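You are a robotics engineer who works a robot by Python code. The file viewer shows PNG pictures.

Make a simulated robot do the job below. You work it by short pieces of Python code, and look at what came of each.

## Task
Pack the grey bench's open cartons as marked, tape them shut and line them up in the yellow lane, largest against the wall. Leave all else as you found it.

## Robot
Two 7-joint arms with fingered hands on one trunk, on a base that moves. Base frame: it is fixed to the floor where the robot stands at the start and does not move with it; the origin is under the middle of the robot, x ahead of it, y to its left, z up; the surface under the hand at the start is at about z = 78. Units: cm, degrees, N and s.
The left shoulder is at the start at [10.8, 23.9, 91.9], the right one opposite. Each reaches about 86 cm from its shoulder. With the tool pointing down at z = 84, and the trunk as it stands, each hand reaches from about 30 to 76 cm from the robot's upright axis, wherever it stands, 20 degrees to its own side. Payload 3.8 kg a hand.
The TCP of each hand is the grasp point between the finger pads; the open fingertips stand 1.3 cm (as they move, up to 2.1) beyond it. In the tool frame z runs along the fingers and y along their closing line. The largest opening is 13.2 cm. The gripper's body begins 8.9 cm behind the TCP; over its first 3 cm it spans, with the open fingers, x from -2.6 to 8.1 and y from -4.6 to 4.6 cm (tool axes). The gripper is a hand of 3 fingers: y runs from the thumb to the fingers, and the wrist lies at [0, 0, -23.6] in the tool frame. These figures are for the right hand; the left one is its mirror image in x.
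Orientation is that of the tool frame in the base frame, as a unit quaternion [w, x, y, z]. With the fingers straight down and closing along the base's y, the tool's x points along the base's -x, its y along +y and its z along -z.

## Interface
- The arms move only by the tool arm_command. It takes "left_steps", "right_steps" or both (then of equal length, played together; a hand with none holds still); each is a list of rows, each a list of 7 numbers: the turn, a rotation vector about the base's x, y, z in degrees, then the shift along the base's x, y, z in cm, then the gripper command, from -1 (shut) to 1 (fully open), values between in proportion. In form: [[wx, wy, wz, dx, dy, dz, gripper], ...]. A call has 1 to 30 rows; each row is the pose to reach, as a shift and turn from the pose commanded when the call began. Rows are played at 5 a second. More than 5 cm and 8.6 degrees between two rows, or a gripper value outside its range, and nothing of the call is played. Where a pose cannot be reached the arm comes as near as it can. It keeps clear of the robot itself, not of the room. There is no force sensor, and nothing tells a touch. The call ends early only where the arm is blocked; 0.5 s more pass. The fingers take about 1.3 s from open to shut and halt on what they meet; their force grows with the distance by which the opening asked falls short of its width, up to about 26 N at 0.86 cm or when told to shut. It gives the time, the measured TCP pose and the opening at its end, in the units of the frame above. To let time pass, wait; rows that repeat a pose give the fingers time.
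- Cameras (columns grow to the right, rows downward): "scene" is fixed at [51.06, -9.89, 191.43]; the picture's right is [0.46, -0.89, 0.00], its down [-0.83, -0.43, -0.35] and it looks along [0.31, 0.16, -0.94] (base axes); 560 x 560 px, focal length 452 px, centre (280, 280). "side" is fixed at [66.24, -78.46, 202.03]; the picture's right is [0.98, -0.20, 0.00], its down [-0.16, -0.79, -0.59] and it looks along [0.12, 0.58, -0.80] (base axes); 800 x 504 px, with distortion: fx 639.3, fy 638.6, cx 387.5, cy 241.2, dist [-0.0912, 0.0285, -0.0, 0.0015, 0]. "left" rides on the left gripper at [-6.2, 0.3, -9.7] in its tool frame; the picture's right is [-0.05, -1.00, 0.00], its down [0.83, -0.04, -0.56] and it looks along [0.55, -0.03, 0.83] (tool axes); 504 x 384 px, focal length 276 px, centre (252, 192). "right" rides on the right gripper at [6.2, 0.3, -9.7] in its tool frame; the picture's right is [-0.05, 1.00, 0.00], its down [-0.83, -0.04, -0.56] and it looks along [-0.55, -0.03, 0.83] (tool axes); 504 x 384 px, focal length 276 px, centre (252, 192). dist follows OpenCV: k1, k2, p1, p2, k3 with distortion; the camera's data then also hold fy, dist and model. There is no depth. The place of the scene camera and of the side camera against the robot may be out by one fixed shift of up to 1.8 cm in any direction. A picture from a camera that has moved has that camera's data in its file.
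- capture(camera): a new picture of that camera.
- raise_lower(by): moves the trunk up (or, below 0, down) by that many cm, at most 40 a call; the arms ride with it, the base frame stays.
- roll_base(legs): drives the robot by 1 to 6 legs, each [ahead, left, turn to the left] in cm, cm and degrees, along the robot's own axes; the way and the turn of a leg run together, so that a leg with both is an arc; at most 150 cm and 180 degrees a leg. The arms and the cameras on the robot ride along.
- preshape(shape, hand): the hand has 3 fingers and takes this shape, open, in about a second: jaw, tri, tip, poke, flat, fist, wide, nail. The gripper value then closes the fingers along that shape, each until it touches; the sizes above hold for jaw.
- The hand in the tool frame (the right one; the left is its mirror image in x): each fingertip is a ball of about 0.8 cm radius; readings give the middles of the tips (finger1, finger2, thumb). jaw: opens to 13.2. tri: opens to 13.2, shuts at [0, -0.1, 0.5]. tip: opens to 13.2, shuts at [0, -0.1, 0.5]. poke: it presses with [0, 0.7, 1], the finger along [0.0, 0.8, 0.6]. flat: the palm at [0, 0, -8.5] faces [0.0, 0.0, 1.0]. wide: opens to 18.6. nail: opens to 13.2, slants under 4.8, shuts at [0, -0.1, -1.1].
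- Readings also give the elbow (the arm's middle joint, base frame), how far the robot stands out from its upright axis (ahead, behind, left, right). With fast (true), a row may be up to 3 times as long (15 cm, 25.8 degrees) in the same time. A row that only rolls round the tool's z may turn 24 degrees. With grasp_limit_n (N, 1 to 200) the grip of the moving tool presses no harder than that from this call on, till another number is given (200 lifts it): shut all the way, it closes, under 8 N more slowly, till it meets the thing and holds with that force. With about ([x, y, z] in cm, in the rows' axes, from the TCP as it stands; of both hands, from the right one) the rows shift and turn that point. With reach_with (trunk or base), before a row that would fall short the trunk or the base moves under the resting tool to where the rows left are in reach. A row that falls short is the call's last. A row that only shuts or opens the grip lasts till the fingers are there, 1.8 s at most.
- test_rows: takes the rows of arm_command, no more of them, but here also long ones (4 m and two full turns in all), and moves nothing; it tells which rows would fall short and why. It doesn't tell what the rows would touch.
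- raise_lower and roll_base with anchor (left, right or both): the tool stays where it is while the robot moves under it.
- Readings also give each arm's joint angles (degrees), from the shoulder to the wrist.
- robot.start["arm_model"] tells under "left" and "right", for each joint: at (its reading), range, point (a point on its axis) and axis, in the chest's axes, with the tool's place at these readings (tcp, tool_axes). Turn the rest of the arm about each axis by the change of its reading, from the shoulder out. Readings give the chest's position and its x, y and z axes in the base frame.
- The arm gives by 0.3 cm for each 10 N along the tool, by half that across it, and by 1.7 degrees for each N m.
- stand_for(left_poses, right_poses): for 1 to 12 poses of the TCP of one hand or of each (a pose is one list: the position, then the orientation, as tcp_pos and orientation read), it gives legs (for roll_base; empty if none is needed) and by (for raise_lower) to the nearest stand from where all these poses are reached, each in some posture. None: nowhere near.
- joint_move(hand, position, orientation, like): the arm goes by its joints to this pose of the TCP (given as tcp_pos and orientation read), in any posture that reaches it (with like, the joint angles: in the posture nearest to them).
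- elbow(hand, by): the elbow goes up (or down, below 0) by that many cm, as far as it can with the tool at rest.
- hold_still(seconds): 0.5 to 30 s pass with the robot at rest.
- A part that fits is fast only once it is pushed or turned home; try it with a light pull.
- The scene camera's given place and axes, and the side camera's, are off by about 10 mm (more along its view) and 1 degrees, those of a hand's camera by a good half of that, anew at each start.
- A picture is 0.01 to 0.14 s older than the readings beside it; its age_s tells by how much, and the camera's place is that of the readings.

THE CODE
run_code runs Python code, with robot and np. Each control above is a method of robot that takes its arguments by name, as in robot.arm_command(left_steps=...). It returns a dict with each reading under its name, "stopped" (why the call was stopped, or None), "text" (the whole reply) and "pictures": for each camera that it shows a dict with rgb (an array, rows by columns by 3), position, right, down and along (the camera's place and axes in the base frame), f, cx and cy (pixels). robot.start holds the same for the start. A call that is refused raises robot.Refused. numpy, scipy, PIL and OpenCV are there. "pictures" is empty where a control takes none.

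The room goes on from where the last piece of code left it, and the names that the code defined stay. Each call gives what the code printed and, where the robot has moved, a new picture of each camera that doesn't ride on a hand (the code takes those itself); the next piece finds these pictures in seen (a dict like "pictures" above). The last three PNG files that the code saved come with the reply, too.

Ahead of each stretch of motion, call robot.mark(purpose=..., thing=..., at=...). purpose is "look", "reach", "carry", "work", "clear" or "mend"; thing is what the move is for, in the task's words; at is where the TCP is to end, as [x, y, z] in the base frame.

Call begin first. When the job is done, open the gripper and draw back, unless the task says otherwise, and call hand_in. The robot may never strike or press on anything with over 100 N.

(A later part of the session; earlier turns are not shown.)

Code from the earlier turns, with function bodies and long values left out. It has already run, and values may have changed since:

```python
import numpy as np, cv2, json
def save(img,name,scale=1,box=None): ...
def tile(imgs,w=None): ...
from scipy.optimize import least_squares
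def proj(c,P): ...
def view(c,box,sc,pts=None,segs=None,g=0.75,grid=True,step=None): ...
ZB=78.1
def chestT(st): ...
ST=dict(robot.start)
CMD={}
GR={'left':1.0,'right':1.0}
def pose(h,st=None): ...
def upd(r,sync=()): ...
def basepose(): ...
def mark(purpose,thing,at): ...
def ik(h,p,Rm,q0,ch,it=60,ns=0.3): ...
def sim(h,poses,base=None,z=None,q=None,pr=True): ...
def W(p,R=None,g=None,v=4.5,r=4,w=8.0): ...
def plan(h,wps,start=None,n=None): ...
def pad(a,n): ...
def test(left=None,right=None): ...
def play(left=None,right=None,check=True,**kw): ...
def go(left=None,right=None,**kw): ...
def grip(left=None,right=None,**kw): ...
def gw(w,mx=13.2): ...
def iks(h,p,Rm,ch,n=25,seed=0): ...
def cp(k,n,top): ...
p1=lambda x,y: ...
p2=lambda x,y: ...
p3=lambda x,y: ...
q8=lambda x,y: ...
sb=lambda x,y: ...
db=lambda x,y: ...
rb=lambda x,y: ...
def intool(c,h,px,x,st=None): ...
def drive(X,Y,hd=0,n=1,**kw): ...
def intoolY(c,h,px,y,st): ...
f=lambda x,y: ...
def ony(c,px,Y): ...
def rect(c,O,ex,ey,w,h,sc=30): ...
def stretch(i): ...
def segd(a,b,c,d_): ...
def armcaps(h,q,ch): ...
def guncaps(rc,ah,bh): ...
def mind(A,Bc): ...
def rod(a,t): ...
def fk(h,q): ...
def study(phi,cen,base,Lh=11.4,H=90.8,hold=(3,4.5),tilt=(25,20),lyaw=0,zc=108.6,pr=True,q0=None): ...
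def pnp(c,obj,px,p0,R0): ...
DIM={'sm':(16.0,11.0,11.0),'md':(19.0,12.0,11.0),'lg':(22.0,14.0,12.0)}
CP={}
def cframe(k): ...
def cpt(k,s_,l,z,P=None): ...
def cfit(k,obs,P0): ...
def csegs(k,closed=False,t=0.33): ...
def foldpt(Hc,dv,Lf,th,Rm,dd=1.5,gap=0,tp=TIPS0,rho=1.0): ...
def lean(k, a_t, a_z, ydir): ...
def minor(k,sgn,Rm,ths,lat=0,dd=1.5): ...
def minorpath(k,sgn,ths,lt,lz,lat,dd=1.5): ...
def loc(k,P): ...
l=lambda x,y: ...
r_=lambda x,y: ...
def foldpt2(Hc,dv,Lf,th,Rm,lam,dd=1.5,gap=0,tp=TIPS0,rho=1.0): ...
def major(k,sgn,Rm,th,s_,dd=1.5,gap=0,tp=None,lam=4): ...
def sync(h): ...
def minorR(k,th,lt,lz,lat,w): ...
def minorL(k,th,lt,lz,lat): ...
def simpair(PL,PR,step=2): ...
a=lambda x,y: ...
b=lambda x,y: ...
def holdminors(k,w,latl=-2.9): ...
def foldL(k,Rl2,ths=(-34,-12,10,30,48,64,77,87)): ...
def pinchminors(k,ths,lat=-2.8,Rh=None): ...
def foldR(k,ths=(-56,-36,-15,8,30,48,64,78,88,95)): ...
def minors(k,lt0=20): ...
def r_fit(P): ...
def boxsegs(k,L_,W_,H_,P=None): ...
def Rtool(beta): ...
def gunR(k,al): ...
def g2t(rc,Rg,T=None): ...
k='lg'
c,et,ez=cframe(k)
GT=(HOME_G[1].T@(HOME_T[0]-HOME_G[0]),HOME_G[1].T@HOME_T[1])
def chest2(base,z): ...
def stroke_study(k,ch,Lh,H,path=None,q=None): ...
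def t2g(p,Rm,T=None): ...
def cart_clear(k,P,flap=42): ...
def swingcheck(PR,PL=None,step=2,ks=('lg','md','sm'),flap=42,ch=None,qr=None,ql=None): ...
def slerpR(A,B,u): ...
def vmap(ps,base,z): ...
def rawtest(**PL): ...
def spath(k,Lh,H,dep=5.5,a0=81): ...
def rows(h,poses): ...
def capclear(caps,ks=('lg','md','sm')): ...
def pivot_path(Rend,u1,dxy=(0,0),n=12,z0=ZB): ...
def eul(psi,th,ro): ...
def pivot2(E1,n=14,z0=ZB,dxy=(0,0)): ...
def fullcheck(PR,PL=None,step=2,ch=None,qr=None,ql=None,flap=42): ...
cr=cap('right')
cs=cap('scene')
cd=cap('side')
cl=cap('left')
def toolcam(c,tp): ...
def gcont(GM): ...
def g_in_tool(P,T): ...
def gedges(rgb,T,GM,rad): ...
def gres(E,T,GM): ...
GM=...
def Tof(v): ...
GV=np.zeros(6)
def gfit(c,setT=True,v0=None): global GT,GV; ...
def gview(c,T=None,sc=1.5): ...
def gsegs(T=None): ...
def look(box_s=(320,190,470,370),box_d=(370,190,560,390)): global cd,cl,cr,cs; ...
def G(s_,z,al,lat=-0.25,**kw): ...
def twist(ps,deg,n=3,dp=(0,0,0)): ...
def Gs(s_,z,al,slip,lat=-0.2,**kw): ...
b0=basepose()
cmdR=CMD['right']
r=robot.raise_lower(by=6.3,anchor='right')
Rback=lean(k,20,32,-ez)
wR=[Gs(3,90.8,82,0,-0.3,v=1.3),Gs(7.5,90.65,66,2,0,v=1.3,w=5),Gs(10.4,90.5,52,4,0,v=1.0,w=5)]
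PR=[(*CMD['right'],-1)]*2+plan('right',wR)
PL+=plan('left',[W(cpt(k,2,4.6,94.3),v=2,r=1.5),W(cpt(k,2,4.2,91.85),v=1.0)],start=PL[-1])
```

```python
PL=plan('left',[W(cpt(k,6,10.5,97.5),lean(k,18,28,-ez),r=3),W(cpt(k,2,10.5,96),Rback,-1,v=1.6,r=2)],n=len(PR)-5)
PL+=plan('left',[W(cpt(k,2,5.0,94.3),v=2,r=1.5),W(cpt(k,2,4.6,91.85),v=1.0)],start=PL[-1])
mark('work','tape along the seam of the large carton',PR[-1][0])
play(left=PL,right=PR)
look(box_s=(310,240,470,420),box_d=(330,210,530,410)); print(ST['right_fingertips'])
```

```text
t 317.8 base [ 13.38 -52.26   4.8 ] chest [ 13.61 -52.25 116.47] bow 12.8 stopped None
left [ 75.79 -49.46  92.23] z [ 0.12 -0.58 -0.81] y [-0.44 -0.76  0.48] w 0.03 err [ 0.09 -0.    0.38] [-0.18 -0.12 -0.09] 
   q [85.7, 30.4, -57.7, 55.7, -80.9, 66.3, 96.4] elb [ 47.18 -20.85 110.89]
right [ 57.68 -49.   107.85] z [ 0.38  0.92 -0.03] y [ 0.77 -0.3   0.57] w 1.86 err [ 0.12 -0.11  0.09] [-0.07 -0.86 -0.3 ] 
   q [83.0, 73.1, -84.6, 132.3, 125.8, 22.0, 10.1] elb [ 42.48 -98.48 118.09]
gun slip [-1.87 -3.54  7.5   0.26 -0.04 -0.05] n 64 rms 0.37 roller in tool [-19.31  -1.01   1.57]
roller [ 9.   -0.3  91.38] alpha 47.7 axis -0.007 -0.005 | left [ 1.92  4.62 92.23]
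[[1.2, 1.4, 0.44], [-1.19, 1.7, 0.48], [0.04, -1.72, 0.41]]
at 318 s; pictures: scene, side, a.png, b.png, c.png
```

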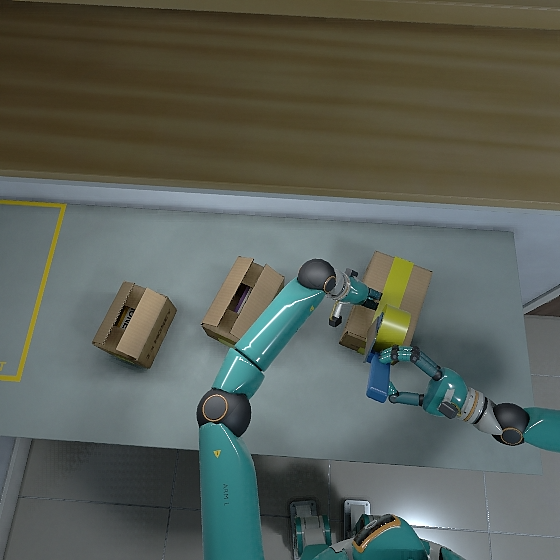

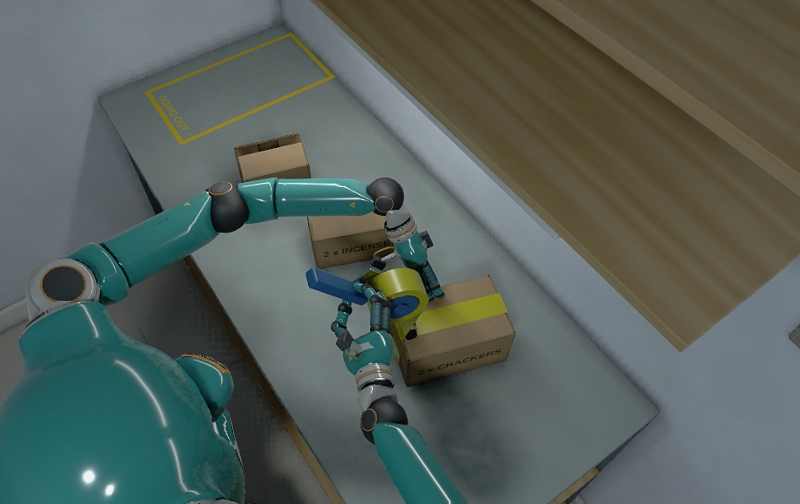

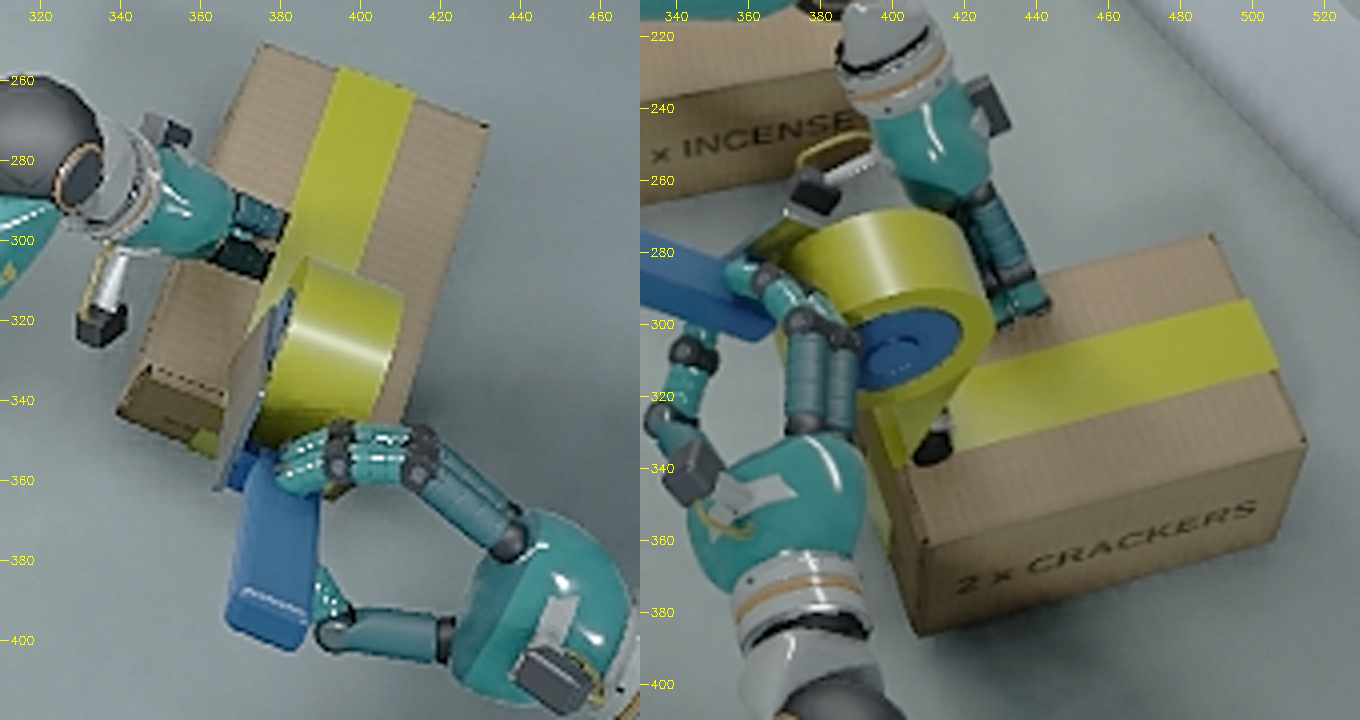

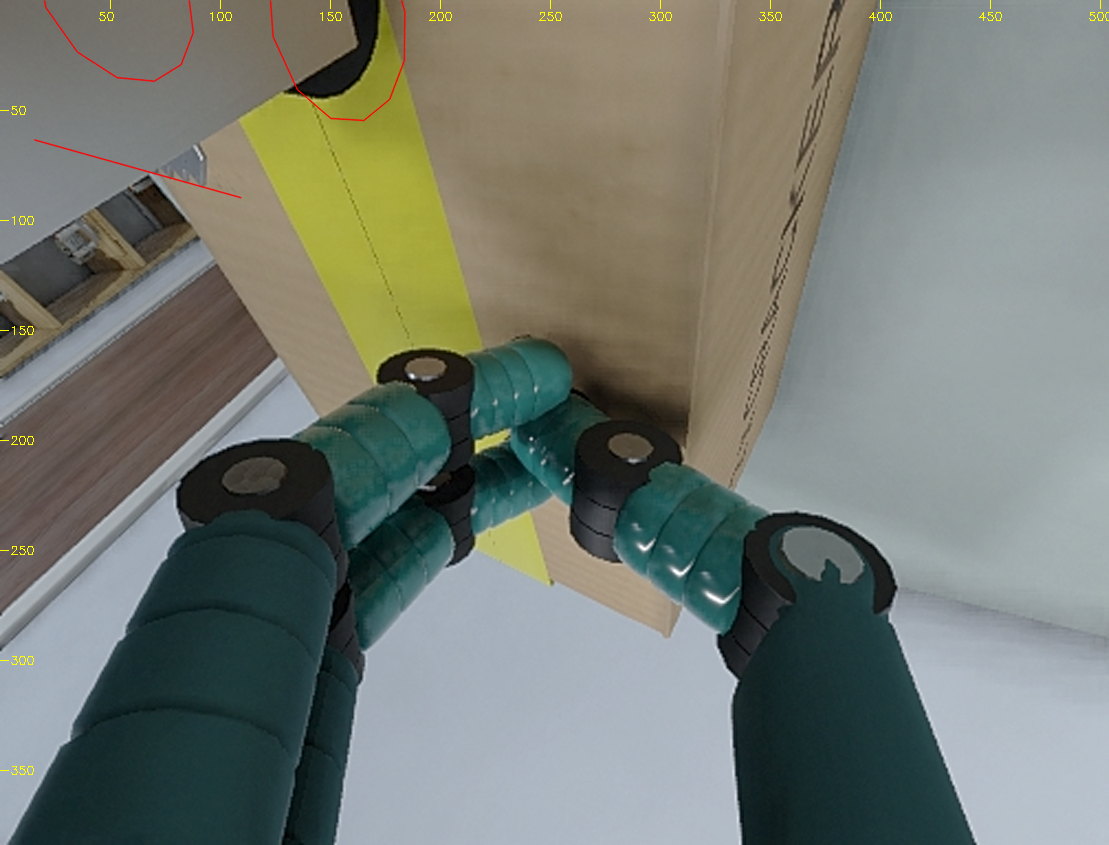

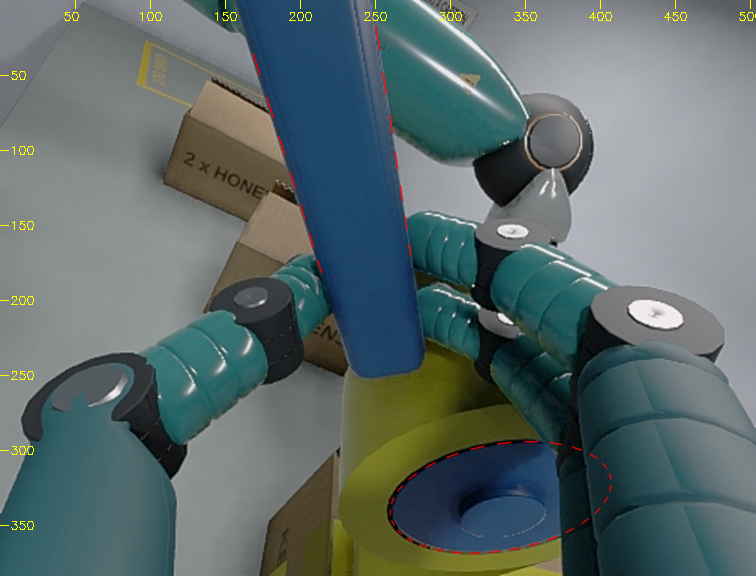

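```python
wR=[Gs(10.9,91.35,46,4,0,v=1.0,r=0.2,w=5),Gs(12.1,91.0,42,-3,0,v=0.8,r=0.2,w=5),Gs(12.45,89.7,36,-6,0,v=0.8,r=0.2,w=5),Gs(12.35,88.8,28,-15,0,v=0.8,r=0.2,w=5),Gs(12.35,85.0,28,-15,0,v=1.0)]
PR=plan('right',wR); PL=[(*CMD['left'],GR['left'])]
fullcheck(PR,PL,flap=0,step=4)
mark('work','tape down the near end of the large carton',PR[-1][0])
play(left=PL,right=PR)
look(box_s=(310,240,470,420),box_d=(300,230,500,430)); print(ST['right_fingertips'])
```

```text
0 [ 57. -49. 108.] rol [ 67. -52.  91.] tilt 90 gun-cart 0.0 top 116 arm 15.7 knuck L 1.7 palm roll T 18.1 fore e 0.0 0.0 [ 85  73 -88 133 125  24  11]
4 [ 54. -48. 107.] rol [ 67. -51.  93.] tilt 90 gun-cart 1.0 top 114 arm 16.7 knuck L 3.3 knuck nose T 14.9 cam e 0.0 0.0 [ 89  71 -96 138 126  33  -6]
8 [ 52. -47. 105.] rol [ 67. -52.  93.] tilt 90 gun-cart 1.3 top 110 arm 16.6 knuck L 3.1 knuck nose T 12.6 cam e 0.0 0.0 [  88   67 -100  139  124   39  -19]
12 [ 50. -46. 102.] rol [ 68. -52.  95.] tilt 89 gun-cart 2.7 top 108 arm 16.2 knuck L 2.1 knuck nose T 11.6 cam e 0.0 0.0 [  85   63 -103  138  121   43  -34]
16 [ 50. -46.  99.] rol [ 68. -52.  93.] tilt 89 gun-cart 1.3 top 106 arm 15.0 knuck L 2.7 knuck nose T 12.5 cam e 0.0 0.0 [  78   60 -103  135  115   44  -41]
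18 [ 50. -46.  97.] rol [ 68. -52.  92.] tilt 89 gun-cart 0.0 top 104 arm 13.5 knuck L 3.6 knuck nose T 13.1 cam e 0.0 0.0 [  74   59 -100  133  113   42  -41]
t 322.9 base [ 13.38 -52.26   4.8 ] chest [ 13.58 -52.25 116.51] bow 12.7 stopped None
left [ 75.77 -49.49  92.04] z [ 0.12 -0.58 -0.81] y [-0.44 -0.76  0.48] w 0.03 err [ 0.06 -0.04  0.19] [-0.18 -0.12 -0.09] 
   q [85.6, 30.2, -57.7, 55.3, -80.9, 66.3, 96.2] elb [ 46.81 -20.85 111.03]
right [ 49.83 -46.21  97.12] z [0.38 0.93 0.01] y [ 0.19 -0.09  0.98] w 1.9 err [-0.04  0.04  0.07] [-0.17 -0.86 -0.04] 
   q [78.2, 58.3, -105.3, 132.5, 112.1, 45.4, -39.2] elb [ 45.81 -93.73 111.51]
gun slip [-0.86 -1.65  7.2   1.43  0.24 -0.92] n 65 rms 0.96 roller in tool [-20.5   -1.24   1.87]
roller [ 7.72  0.12 91.58] alpha 4.9 axis -0.039 0.002 | left [ 1.93  4.58 92.04]
[[1.2, 1.4, 0.44], [-1.22, 1.7, 0.47], [0.04, -1.82, 0.46]]
at 323 s; pictures: scene, side, a.png, b.png, c.png
```

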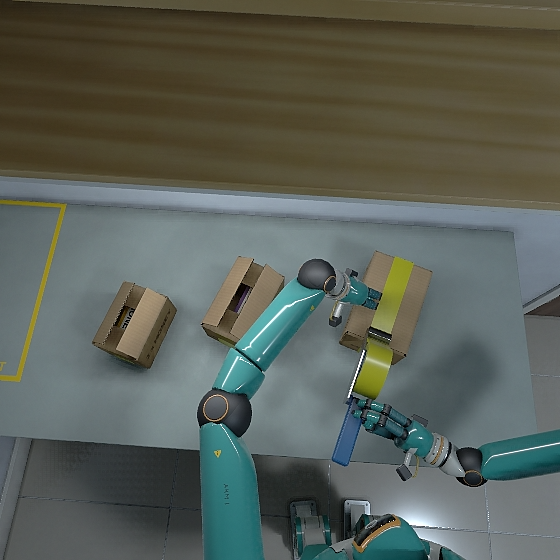

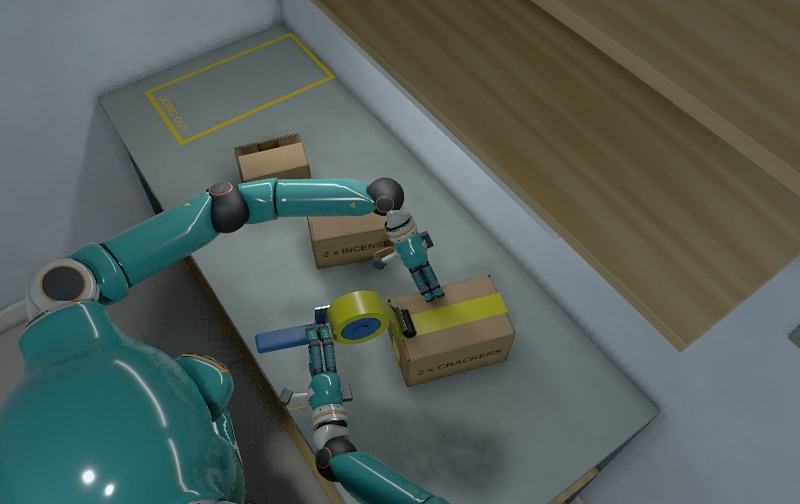

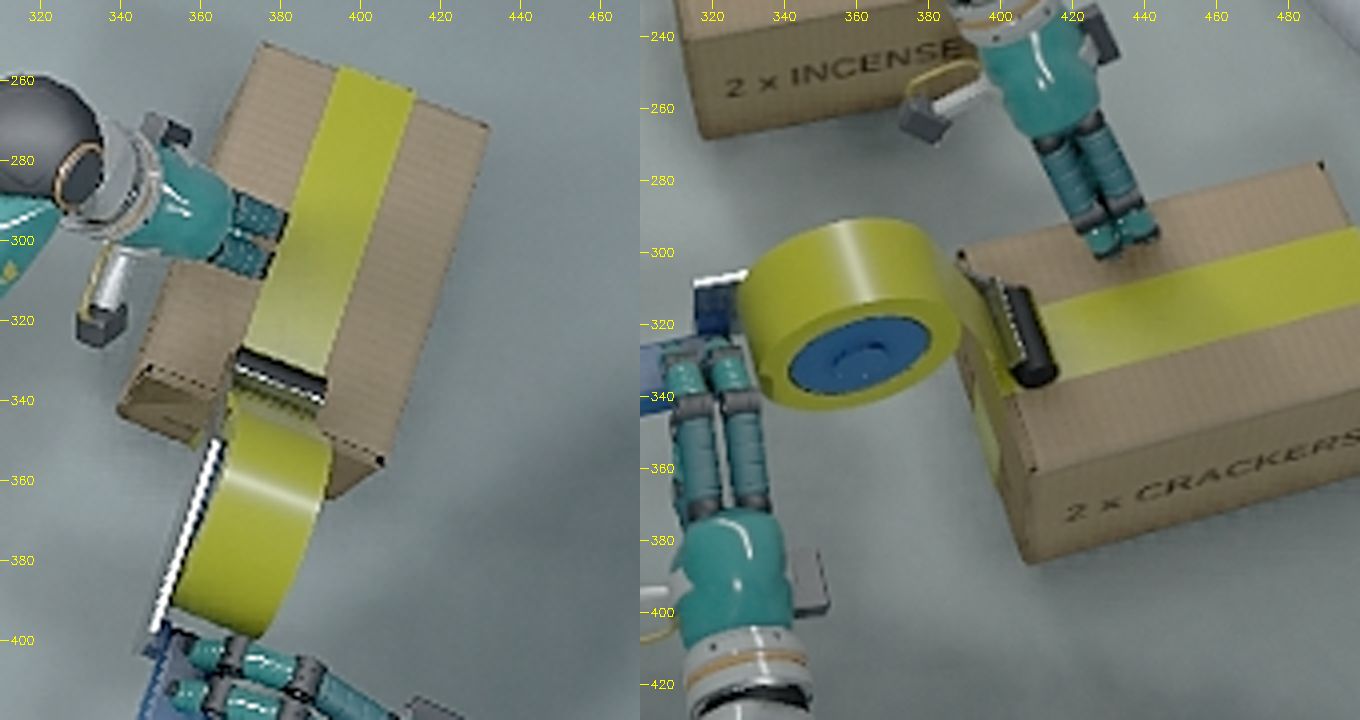

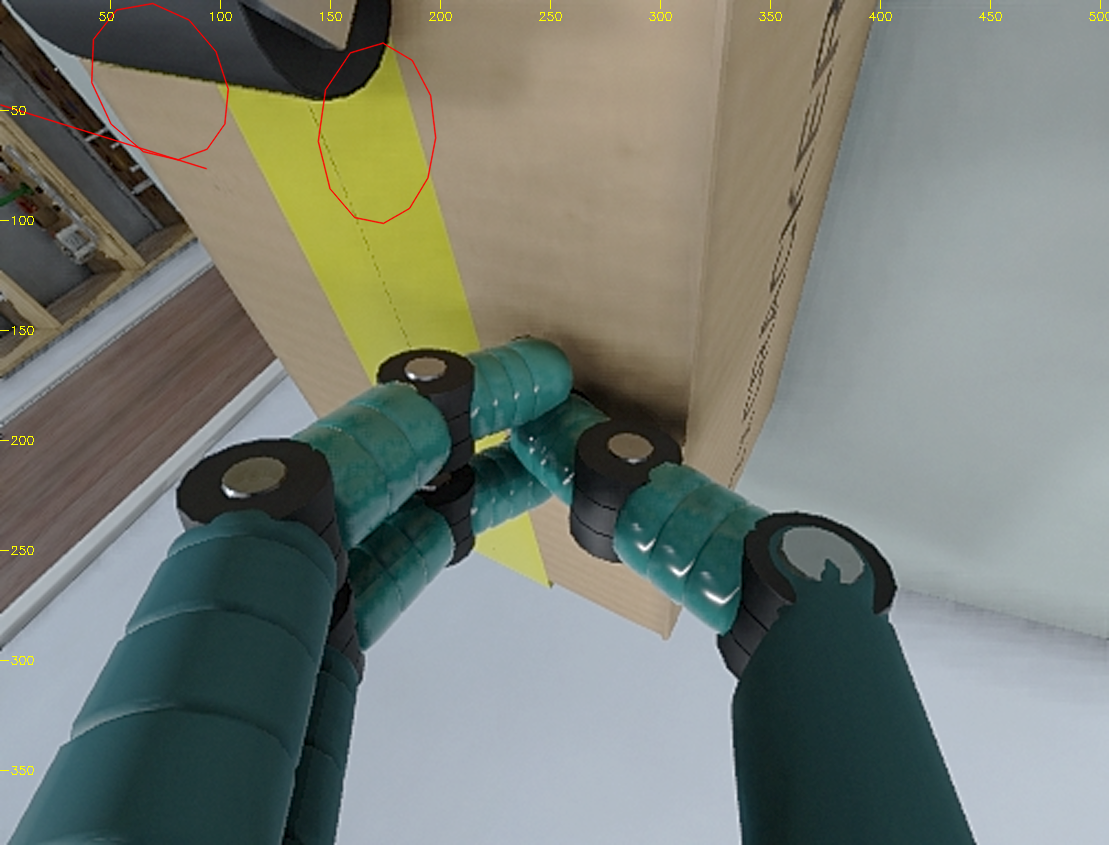

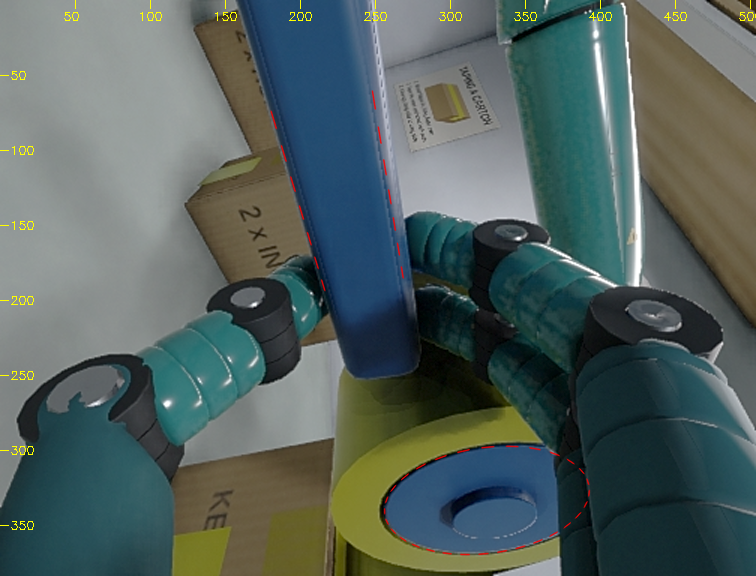

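```python
def gfit(c,setT=True,v0=None,tp=None):
    global GT,GV
    v=(GV if v0 is None else v0).copy(); t0=v[3:].copy(); best=None
    for dz in (0,-8,8,-16,16):
        v=np.r_[(GV if v0 is None else v0)[:3]+[0,0,dz],t0]
        for rad in(22,12,6,3):
            E=gedges(c['rgb'],Tof(v),GM,rad)
            if len(E)<10: break
            so=least_squares(lambda v:np.r_[gres(E,Tof(v),GM),(v[3:]-t0)*np.array([8,15,12])],v,loss='soft_l1',f_scale=0.7); v=so.x
        else:
            sc=(np.abs(so.fun[:-3])<1).sum()
            if best is None or sc>best[0]: best=(sc,v,len(E),np.std(so.fun))
            if sc>55: break
    sc,v,n,rms=best; T=Tof(v); print('gun slip',np.round(v,2),'inl',sc,'/',n,'rms %.2f'%rms)
    if setT: GT=T; GV=v
    return T
GV=np.array([-1.87,-3.54,7.5,0.26,-0.04,-0.05]); gfit(cr); print(loc(k,t2g(*pose('right'))[0]))
save(tile([gview(cr),view(cd,(320,270,440,370),5.5,segs=gsegs())]),'a.png')
wR=[Gs(10.8,91.6,18,4,0,v=1.5,r=0.5,w=6),Gs(13.6,91,25,2,0,v=1.5,r=0.8,w=6),Gs(13.4,88.7,25,1,0,v=1.2,r=0.3),Gs(12.35,88.7,25,0,0,v=0.8,r=0.1),Gs(12.35,88.7,25,-14,0,w=5,r=0.1),Gs(12.35,85.0,25,-14,0,v=1.0)]
PR=plan('right',wR); print(len(PR),test(right=PR))
```

```text
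gun slip [-0.9  -1.83  7.16  1.29  0.22 -0.82] inl 57 / 67 rms 1.83
[ 7.87  0.09 91.6 ]
16 (True, 'every row is in reach')
at 323 s; pictures: scene, side, a.png
```

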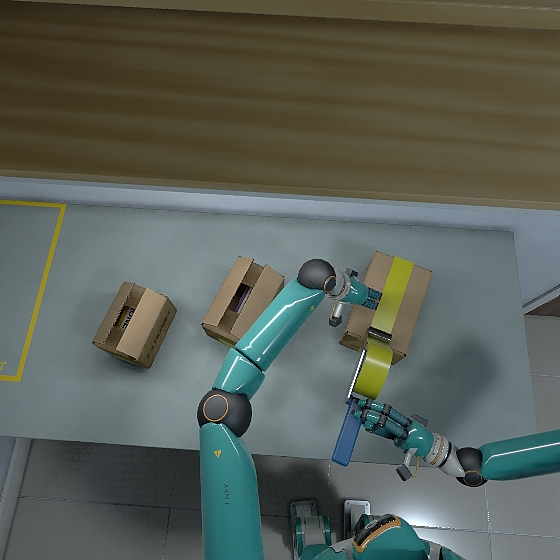

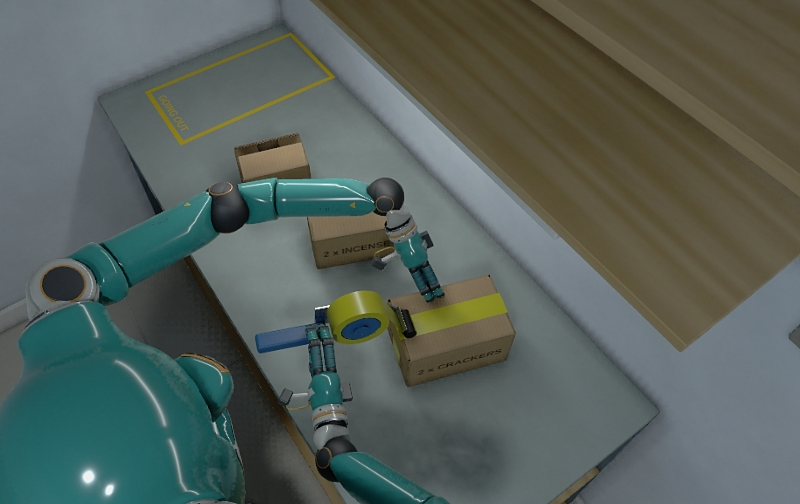

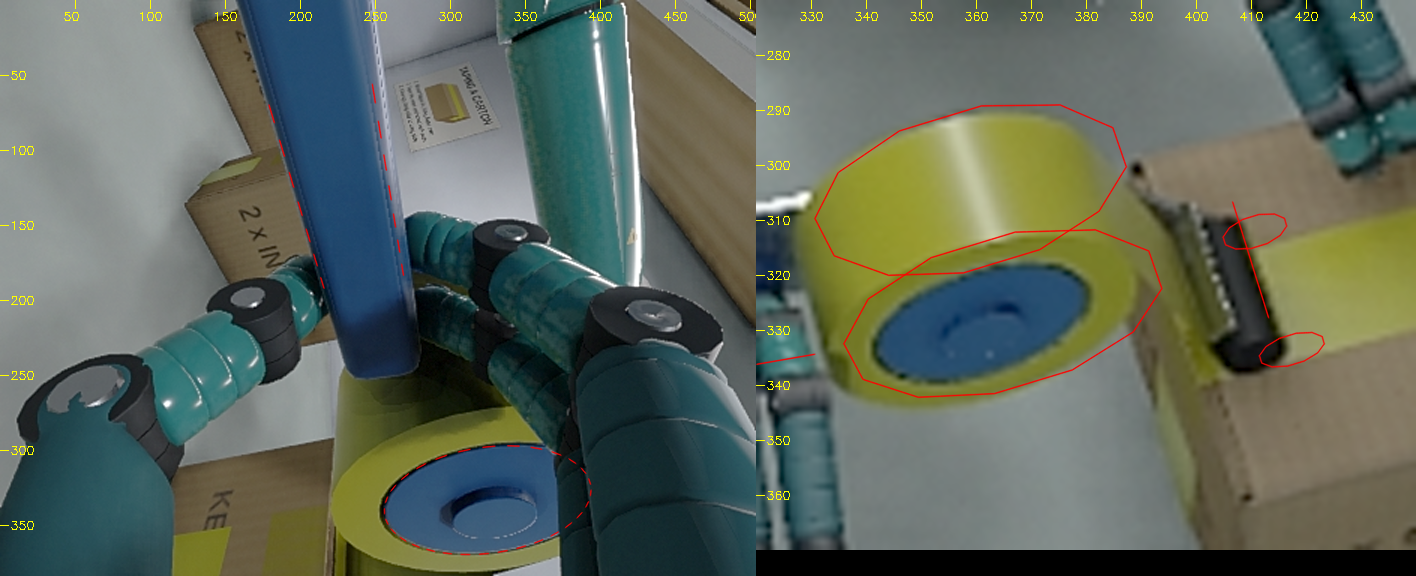

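```python
def gfit(c,setT=True,v0=None,wt=(25,25,80)):
    global GT,GV
    t0=(GV if v0 is None else v0)[3:].copy(); best=None
    for dz in (0,-8,8,-16,16):
        v=np.r_[(GV if v0 is None else v0)[:3]+[0,0,dz],t0]
        for rad in(22,12,6,3):
            E=gedges(c['rgb'],Tof(v),GM,rad)
            if len(E)<10: break
            so=least_squares(lambda v:np.r_[np.arcsinh(gres(E,Tof(v),GM)/0.7)*0.7,(v[3:]-t0)*np.array(wt)],v); v=so.x
        else:
            sc=(np.abs(so.fun[:-3])<1).sum()
            if best is None or sc>best[0]: best=(sc,v,len(E),np.std(so.fun))
            if sc>50: break
    sc,v,n,rms=best; T=Tof(v); print('gun slip',np.round(v,2),'inl',sc,'/',n,'rms %.2f'%rms)
    if setT: GT=T; GV=v
    return T
GV=np.array([-1.87,-3.54,7.5,0.26,-0.04,-0.05]); gfit(cr); print(loc(k,t2g(*pose('right'))[0]))
save(tile([gview(cr),view(cd,(320,270,440,370),5.5,segs=gsegs())]),'a.png')
save(tile([view(cl,(0,0,300,200),2.5,segs=gsegs()),view(cs,(340,310,420,410),5,segs=gsegs())]),'b.png')
```

```text
gun slip [-0.96 -3.77  6.54  0.23  0.01 -0.05] inl 53 / 57 rms 0.44
[ 8.97  0.01 91.71]
at 323 s; pictures: a.png, b.png
```

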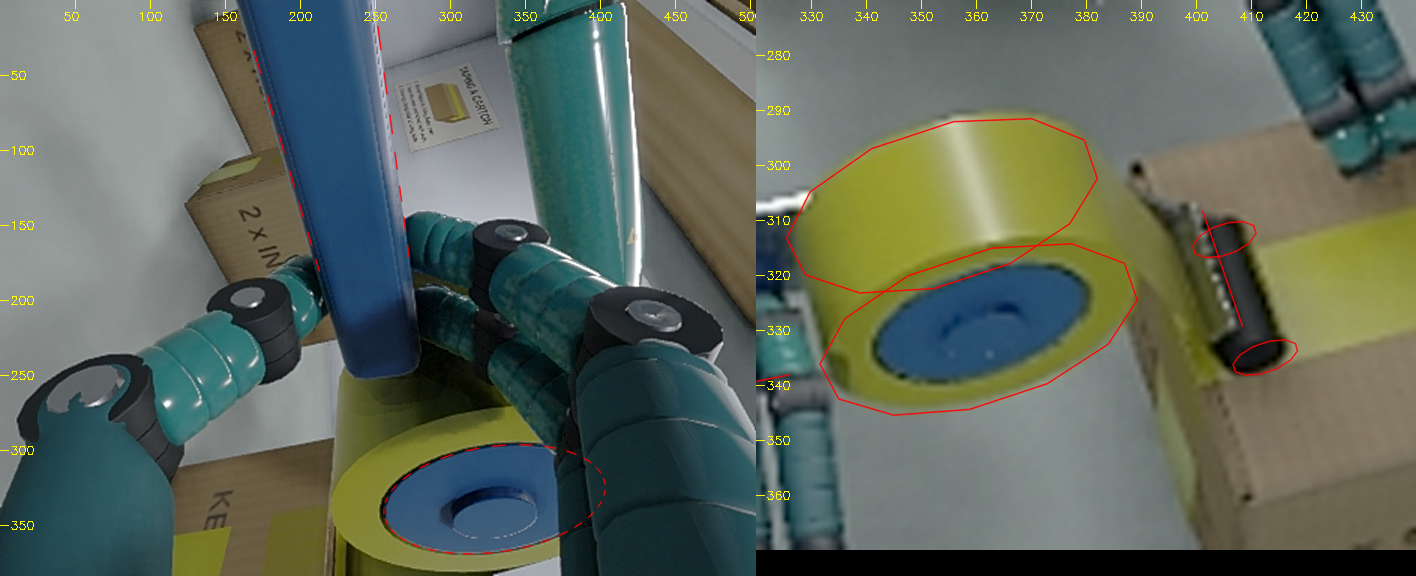

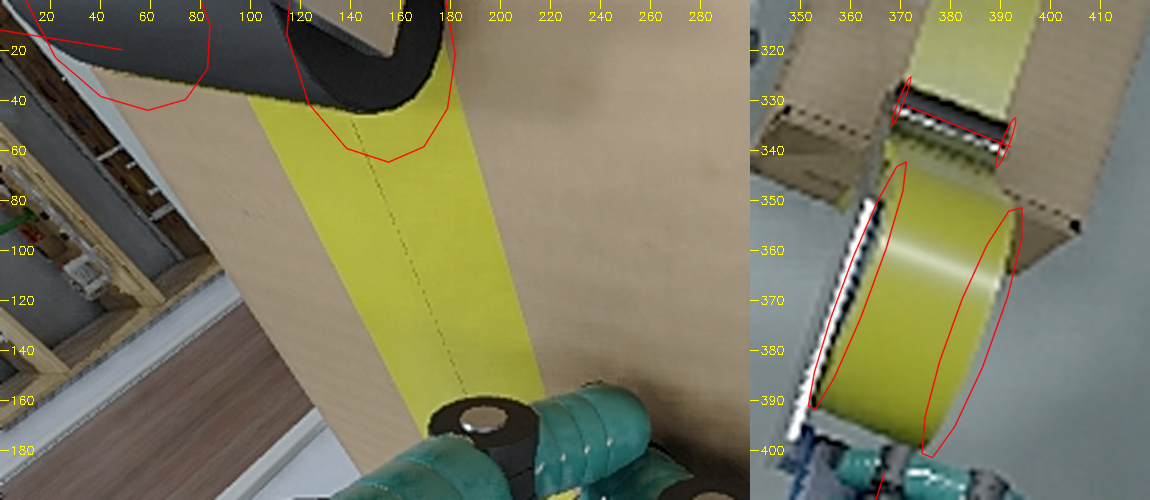

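```python
wR=[Gs(10.8,91.6,18,5,0,v=1.5,r=0.5,w=6),Gs(13.5,91,25,3,0,v=1.5,r=0.8,w=6),Gs(13.2,88.5,25,1,0,v=1.2,r=0.3),Gs(12.05,88.5,25,0,0,v=0.8,r=0.1),Gs(12.05,88.5,25,-14,0,w=5,r=0.1),Gs(12.05,84.8,25,-14,0,v=1.0)]
PR=plan('right',wR)
mark('work','tape down the near end of the large carton',PR[-1][0])
play(left=[(*CMD['left'],GR['left'])],right=PR)
look(box_s=(310,240,470,420),box_d=(300,230,500,430)); print(ST['right_fingertips'])
```

```text
t 326.3 base [ 13.38 -52.26   4.8 ] chest [ 13.57 -52.23 116.46] bow 12.8 stopped None
left [ 75.72 -49.46  92.05] z [ 0.12 -0.58 -0.81] y [-0.44 -0.76  0.48] w 0.03 err [ 0.02 -0.01  0.2 ] [-0.18 -0.12 -0.09] 
   q [85.7, 30.3, -57.7, 55.5, -80.9, 66.3, 96.3] elb [ 46.81 -20.98 111.13]
right [ 49.4  -46.1   96.21] z [0.37 0.93 0.  ] y [ 0.15 -0.07  0.99] w 1.87 err [-0.21  0.06  0.12] [-0.22 -1.73  0.17] 
   q [78.3, 57.4, -106.8, 132.2, 111.8, 46.4, -42.5] elb [ 46.12 -93.24 111.16]
gun slip [-0.6  -3.43  4.66  0.22  0.02 -0.05] inl 53 / 57 rms 0.40
roller [ 9.34 -0.08 91.1 ] alpha 4.6 axis -0.004 0.001 | left [ 1.98  4.6  92.05]
[[1.2, 1.4, 0.44], [-1.22, 1.7, 0.47], [0.04, -1.82, 0.46]]
at 326 s; pictures: scene, side, a.png, b.png, c.png
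```

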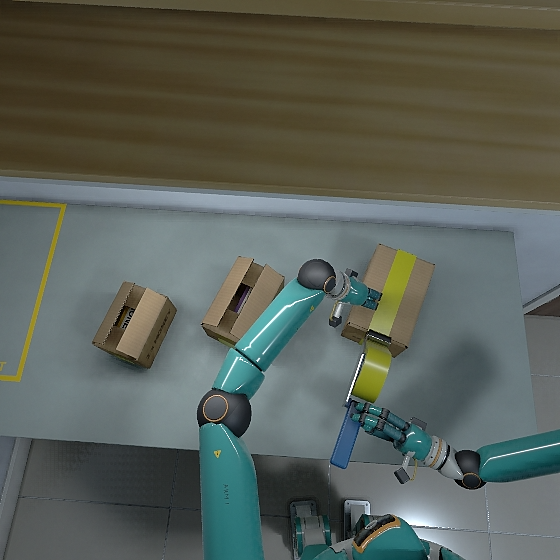

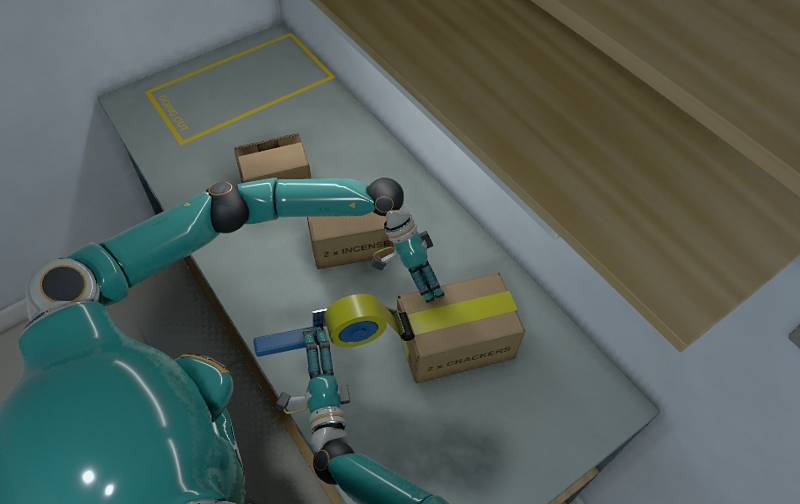

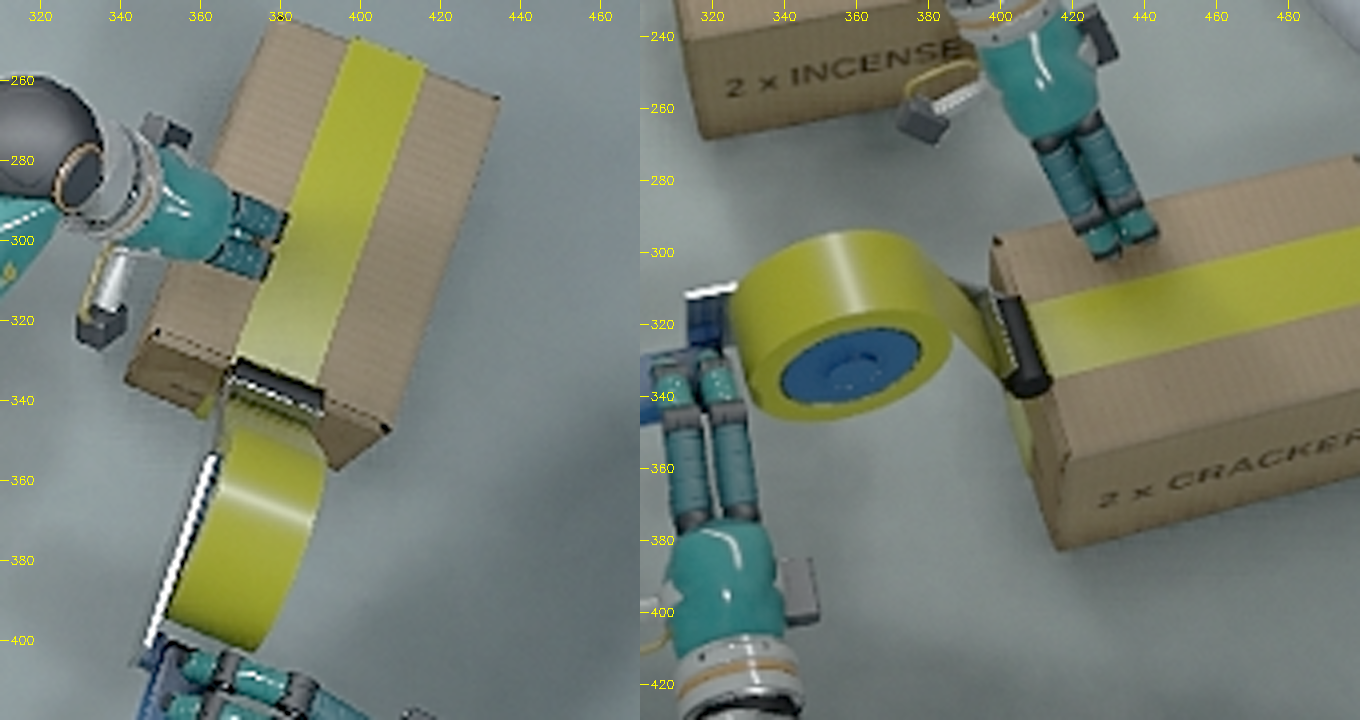

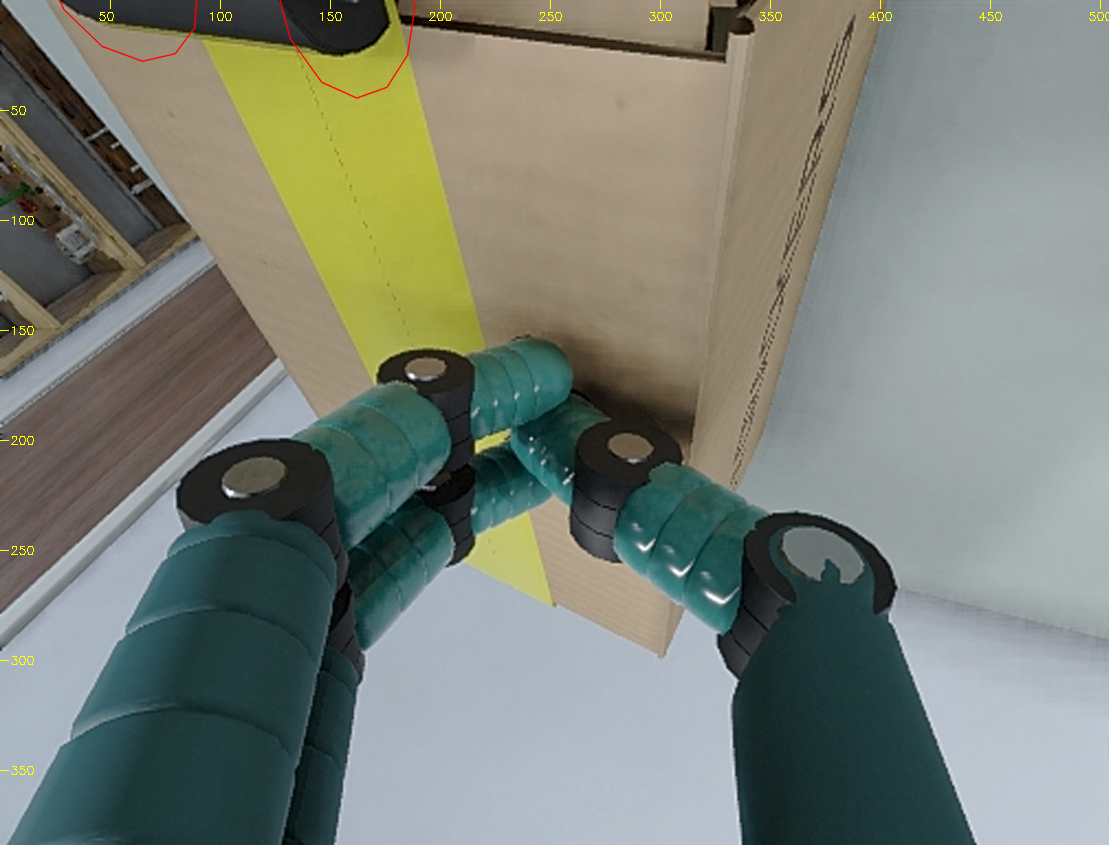

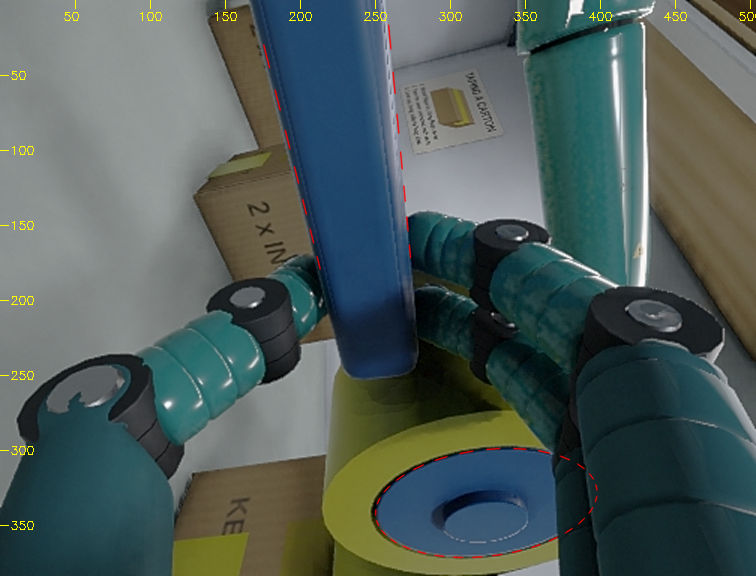

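```python
def refit(k,obs):
    L_,W_,H_=DIM[k]; d=(L_+0.1,W_+0.25,H_+0.3)
    def f(P): return np.concatenate([(proj(c,cpt(k,s[0]*d[0]/2,s[1]*d[1]/2,ZB+s[2]*d[2],P))[0]-np.array(px)) for c,s,px in obs])
    so=least_squares(f,CP[k],loss='soft_l1'); print(k,so.x,np.round(so.fun,1)); CP[k]=so.x
refit(k,[(cs,(-1,-1,1),(435,264.2)),(cs,(1,-1,1),(408.4,347.2)),(cs,(1,1,1),(348.6,322.6)),(cs,(1,1,0),(341,335.5)),(cs,(1,-1,0),(394.8,357.5)),(cd,(1,1,1),(397.5,296.2)),(cd,(1,-1,1),(418.3,357)),(cd,(1,-1,0),(416,383))])
c,et,ez=cframe(k); print(loc(k,t2g(*pose('right'))[0]))
wR=[Gs(13.4,91.3,20,4,0,v=1.2,r=0.8,w=6),Gs(13.2,88.3,25,3,0,v=1.2,r=0.3),Gs(12.05,88.3,25,2,0,v=0.8,r=0.1),Gs(12.05,88.3,25,-6,0,w=4)]
PR=plan('right',wR); PL=plan('left',[W(CMD['left'][0]-[0,0,0.65],v=0.3)])
mark('mend','tape down the near end of the large carton',PR[-1][0])
play(left=PL,right=PR)
look(box_s=(310,240,470,420),box_d=(300,230,500,430)); print(ST['right_fingertips'])
```

```text
lg [ 78.19 -54.9  -19.15] [ 0.1 -0.2 -0.7 -0.1 -0.2  0.6  0.5  0.2 -0.1 -0.1  0.6 -0.2  0.2  0.2 -0.3  0.1]
[11.41 -0.45 91.1 ]
t 329.1 base [ 13.38 -52.26   4.8 ] chest [ 13.52 -52.33 116.58] bow 12.5 stopped None
left [ 75.81 -49.48  92.02] z [ 0.12 -0.58 -0.8 ] y [-0.44 -0.76  0.48] w 0.03 err [ 0.11 -0.03  0.82] [-0.69 -0.26  0.04] 
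   q [85.2, 30.0, -57.6, 54.7, -80.5, 66.1, 95.4] elb [ 46.88 -20.95 110.99]
right [ 51.51 -46.3   99.78] z [ 0.38  0.92 -0.01] y [ 0.3  -0.11  0.95] w 1.83 err [-0.27 -0.04  0.19] [-0.12 -0.25  0.04] 
   q [81.7, 61.3, -102.7, 133.9, 117.8, 41.6, -32.4] elb [ 45.84 -94.49 113.77]
gun slip [-0.86 -3.02 -6.34  0.23  0.05 -0.05] inl 73 / 77 rms 0.41
roller [12.32 -0.27 88.43] alpha 25.1 axis -0.004 -0.007 | left [ 4.02  4.34 92.02]
[[1.19, 1.62, 0.52], [-1.29, 1.37, 0.4], [0.04, -1.82, 0.46]]
at 329 s; pictures: scene, side, a.png, b.png, c.png
```

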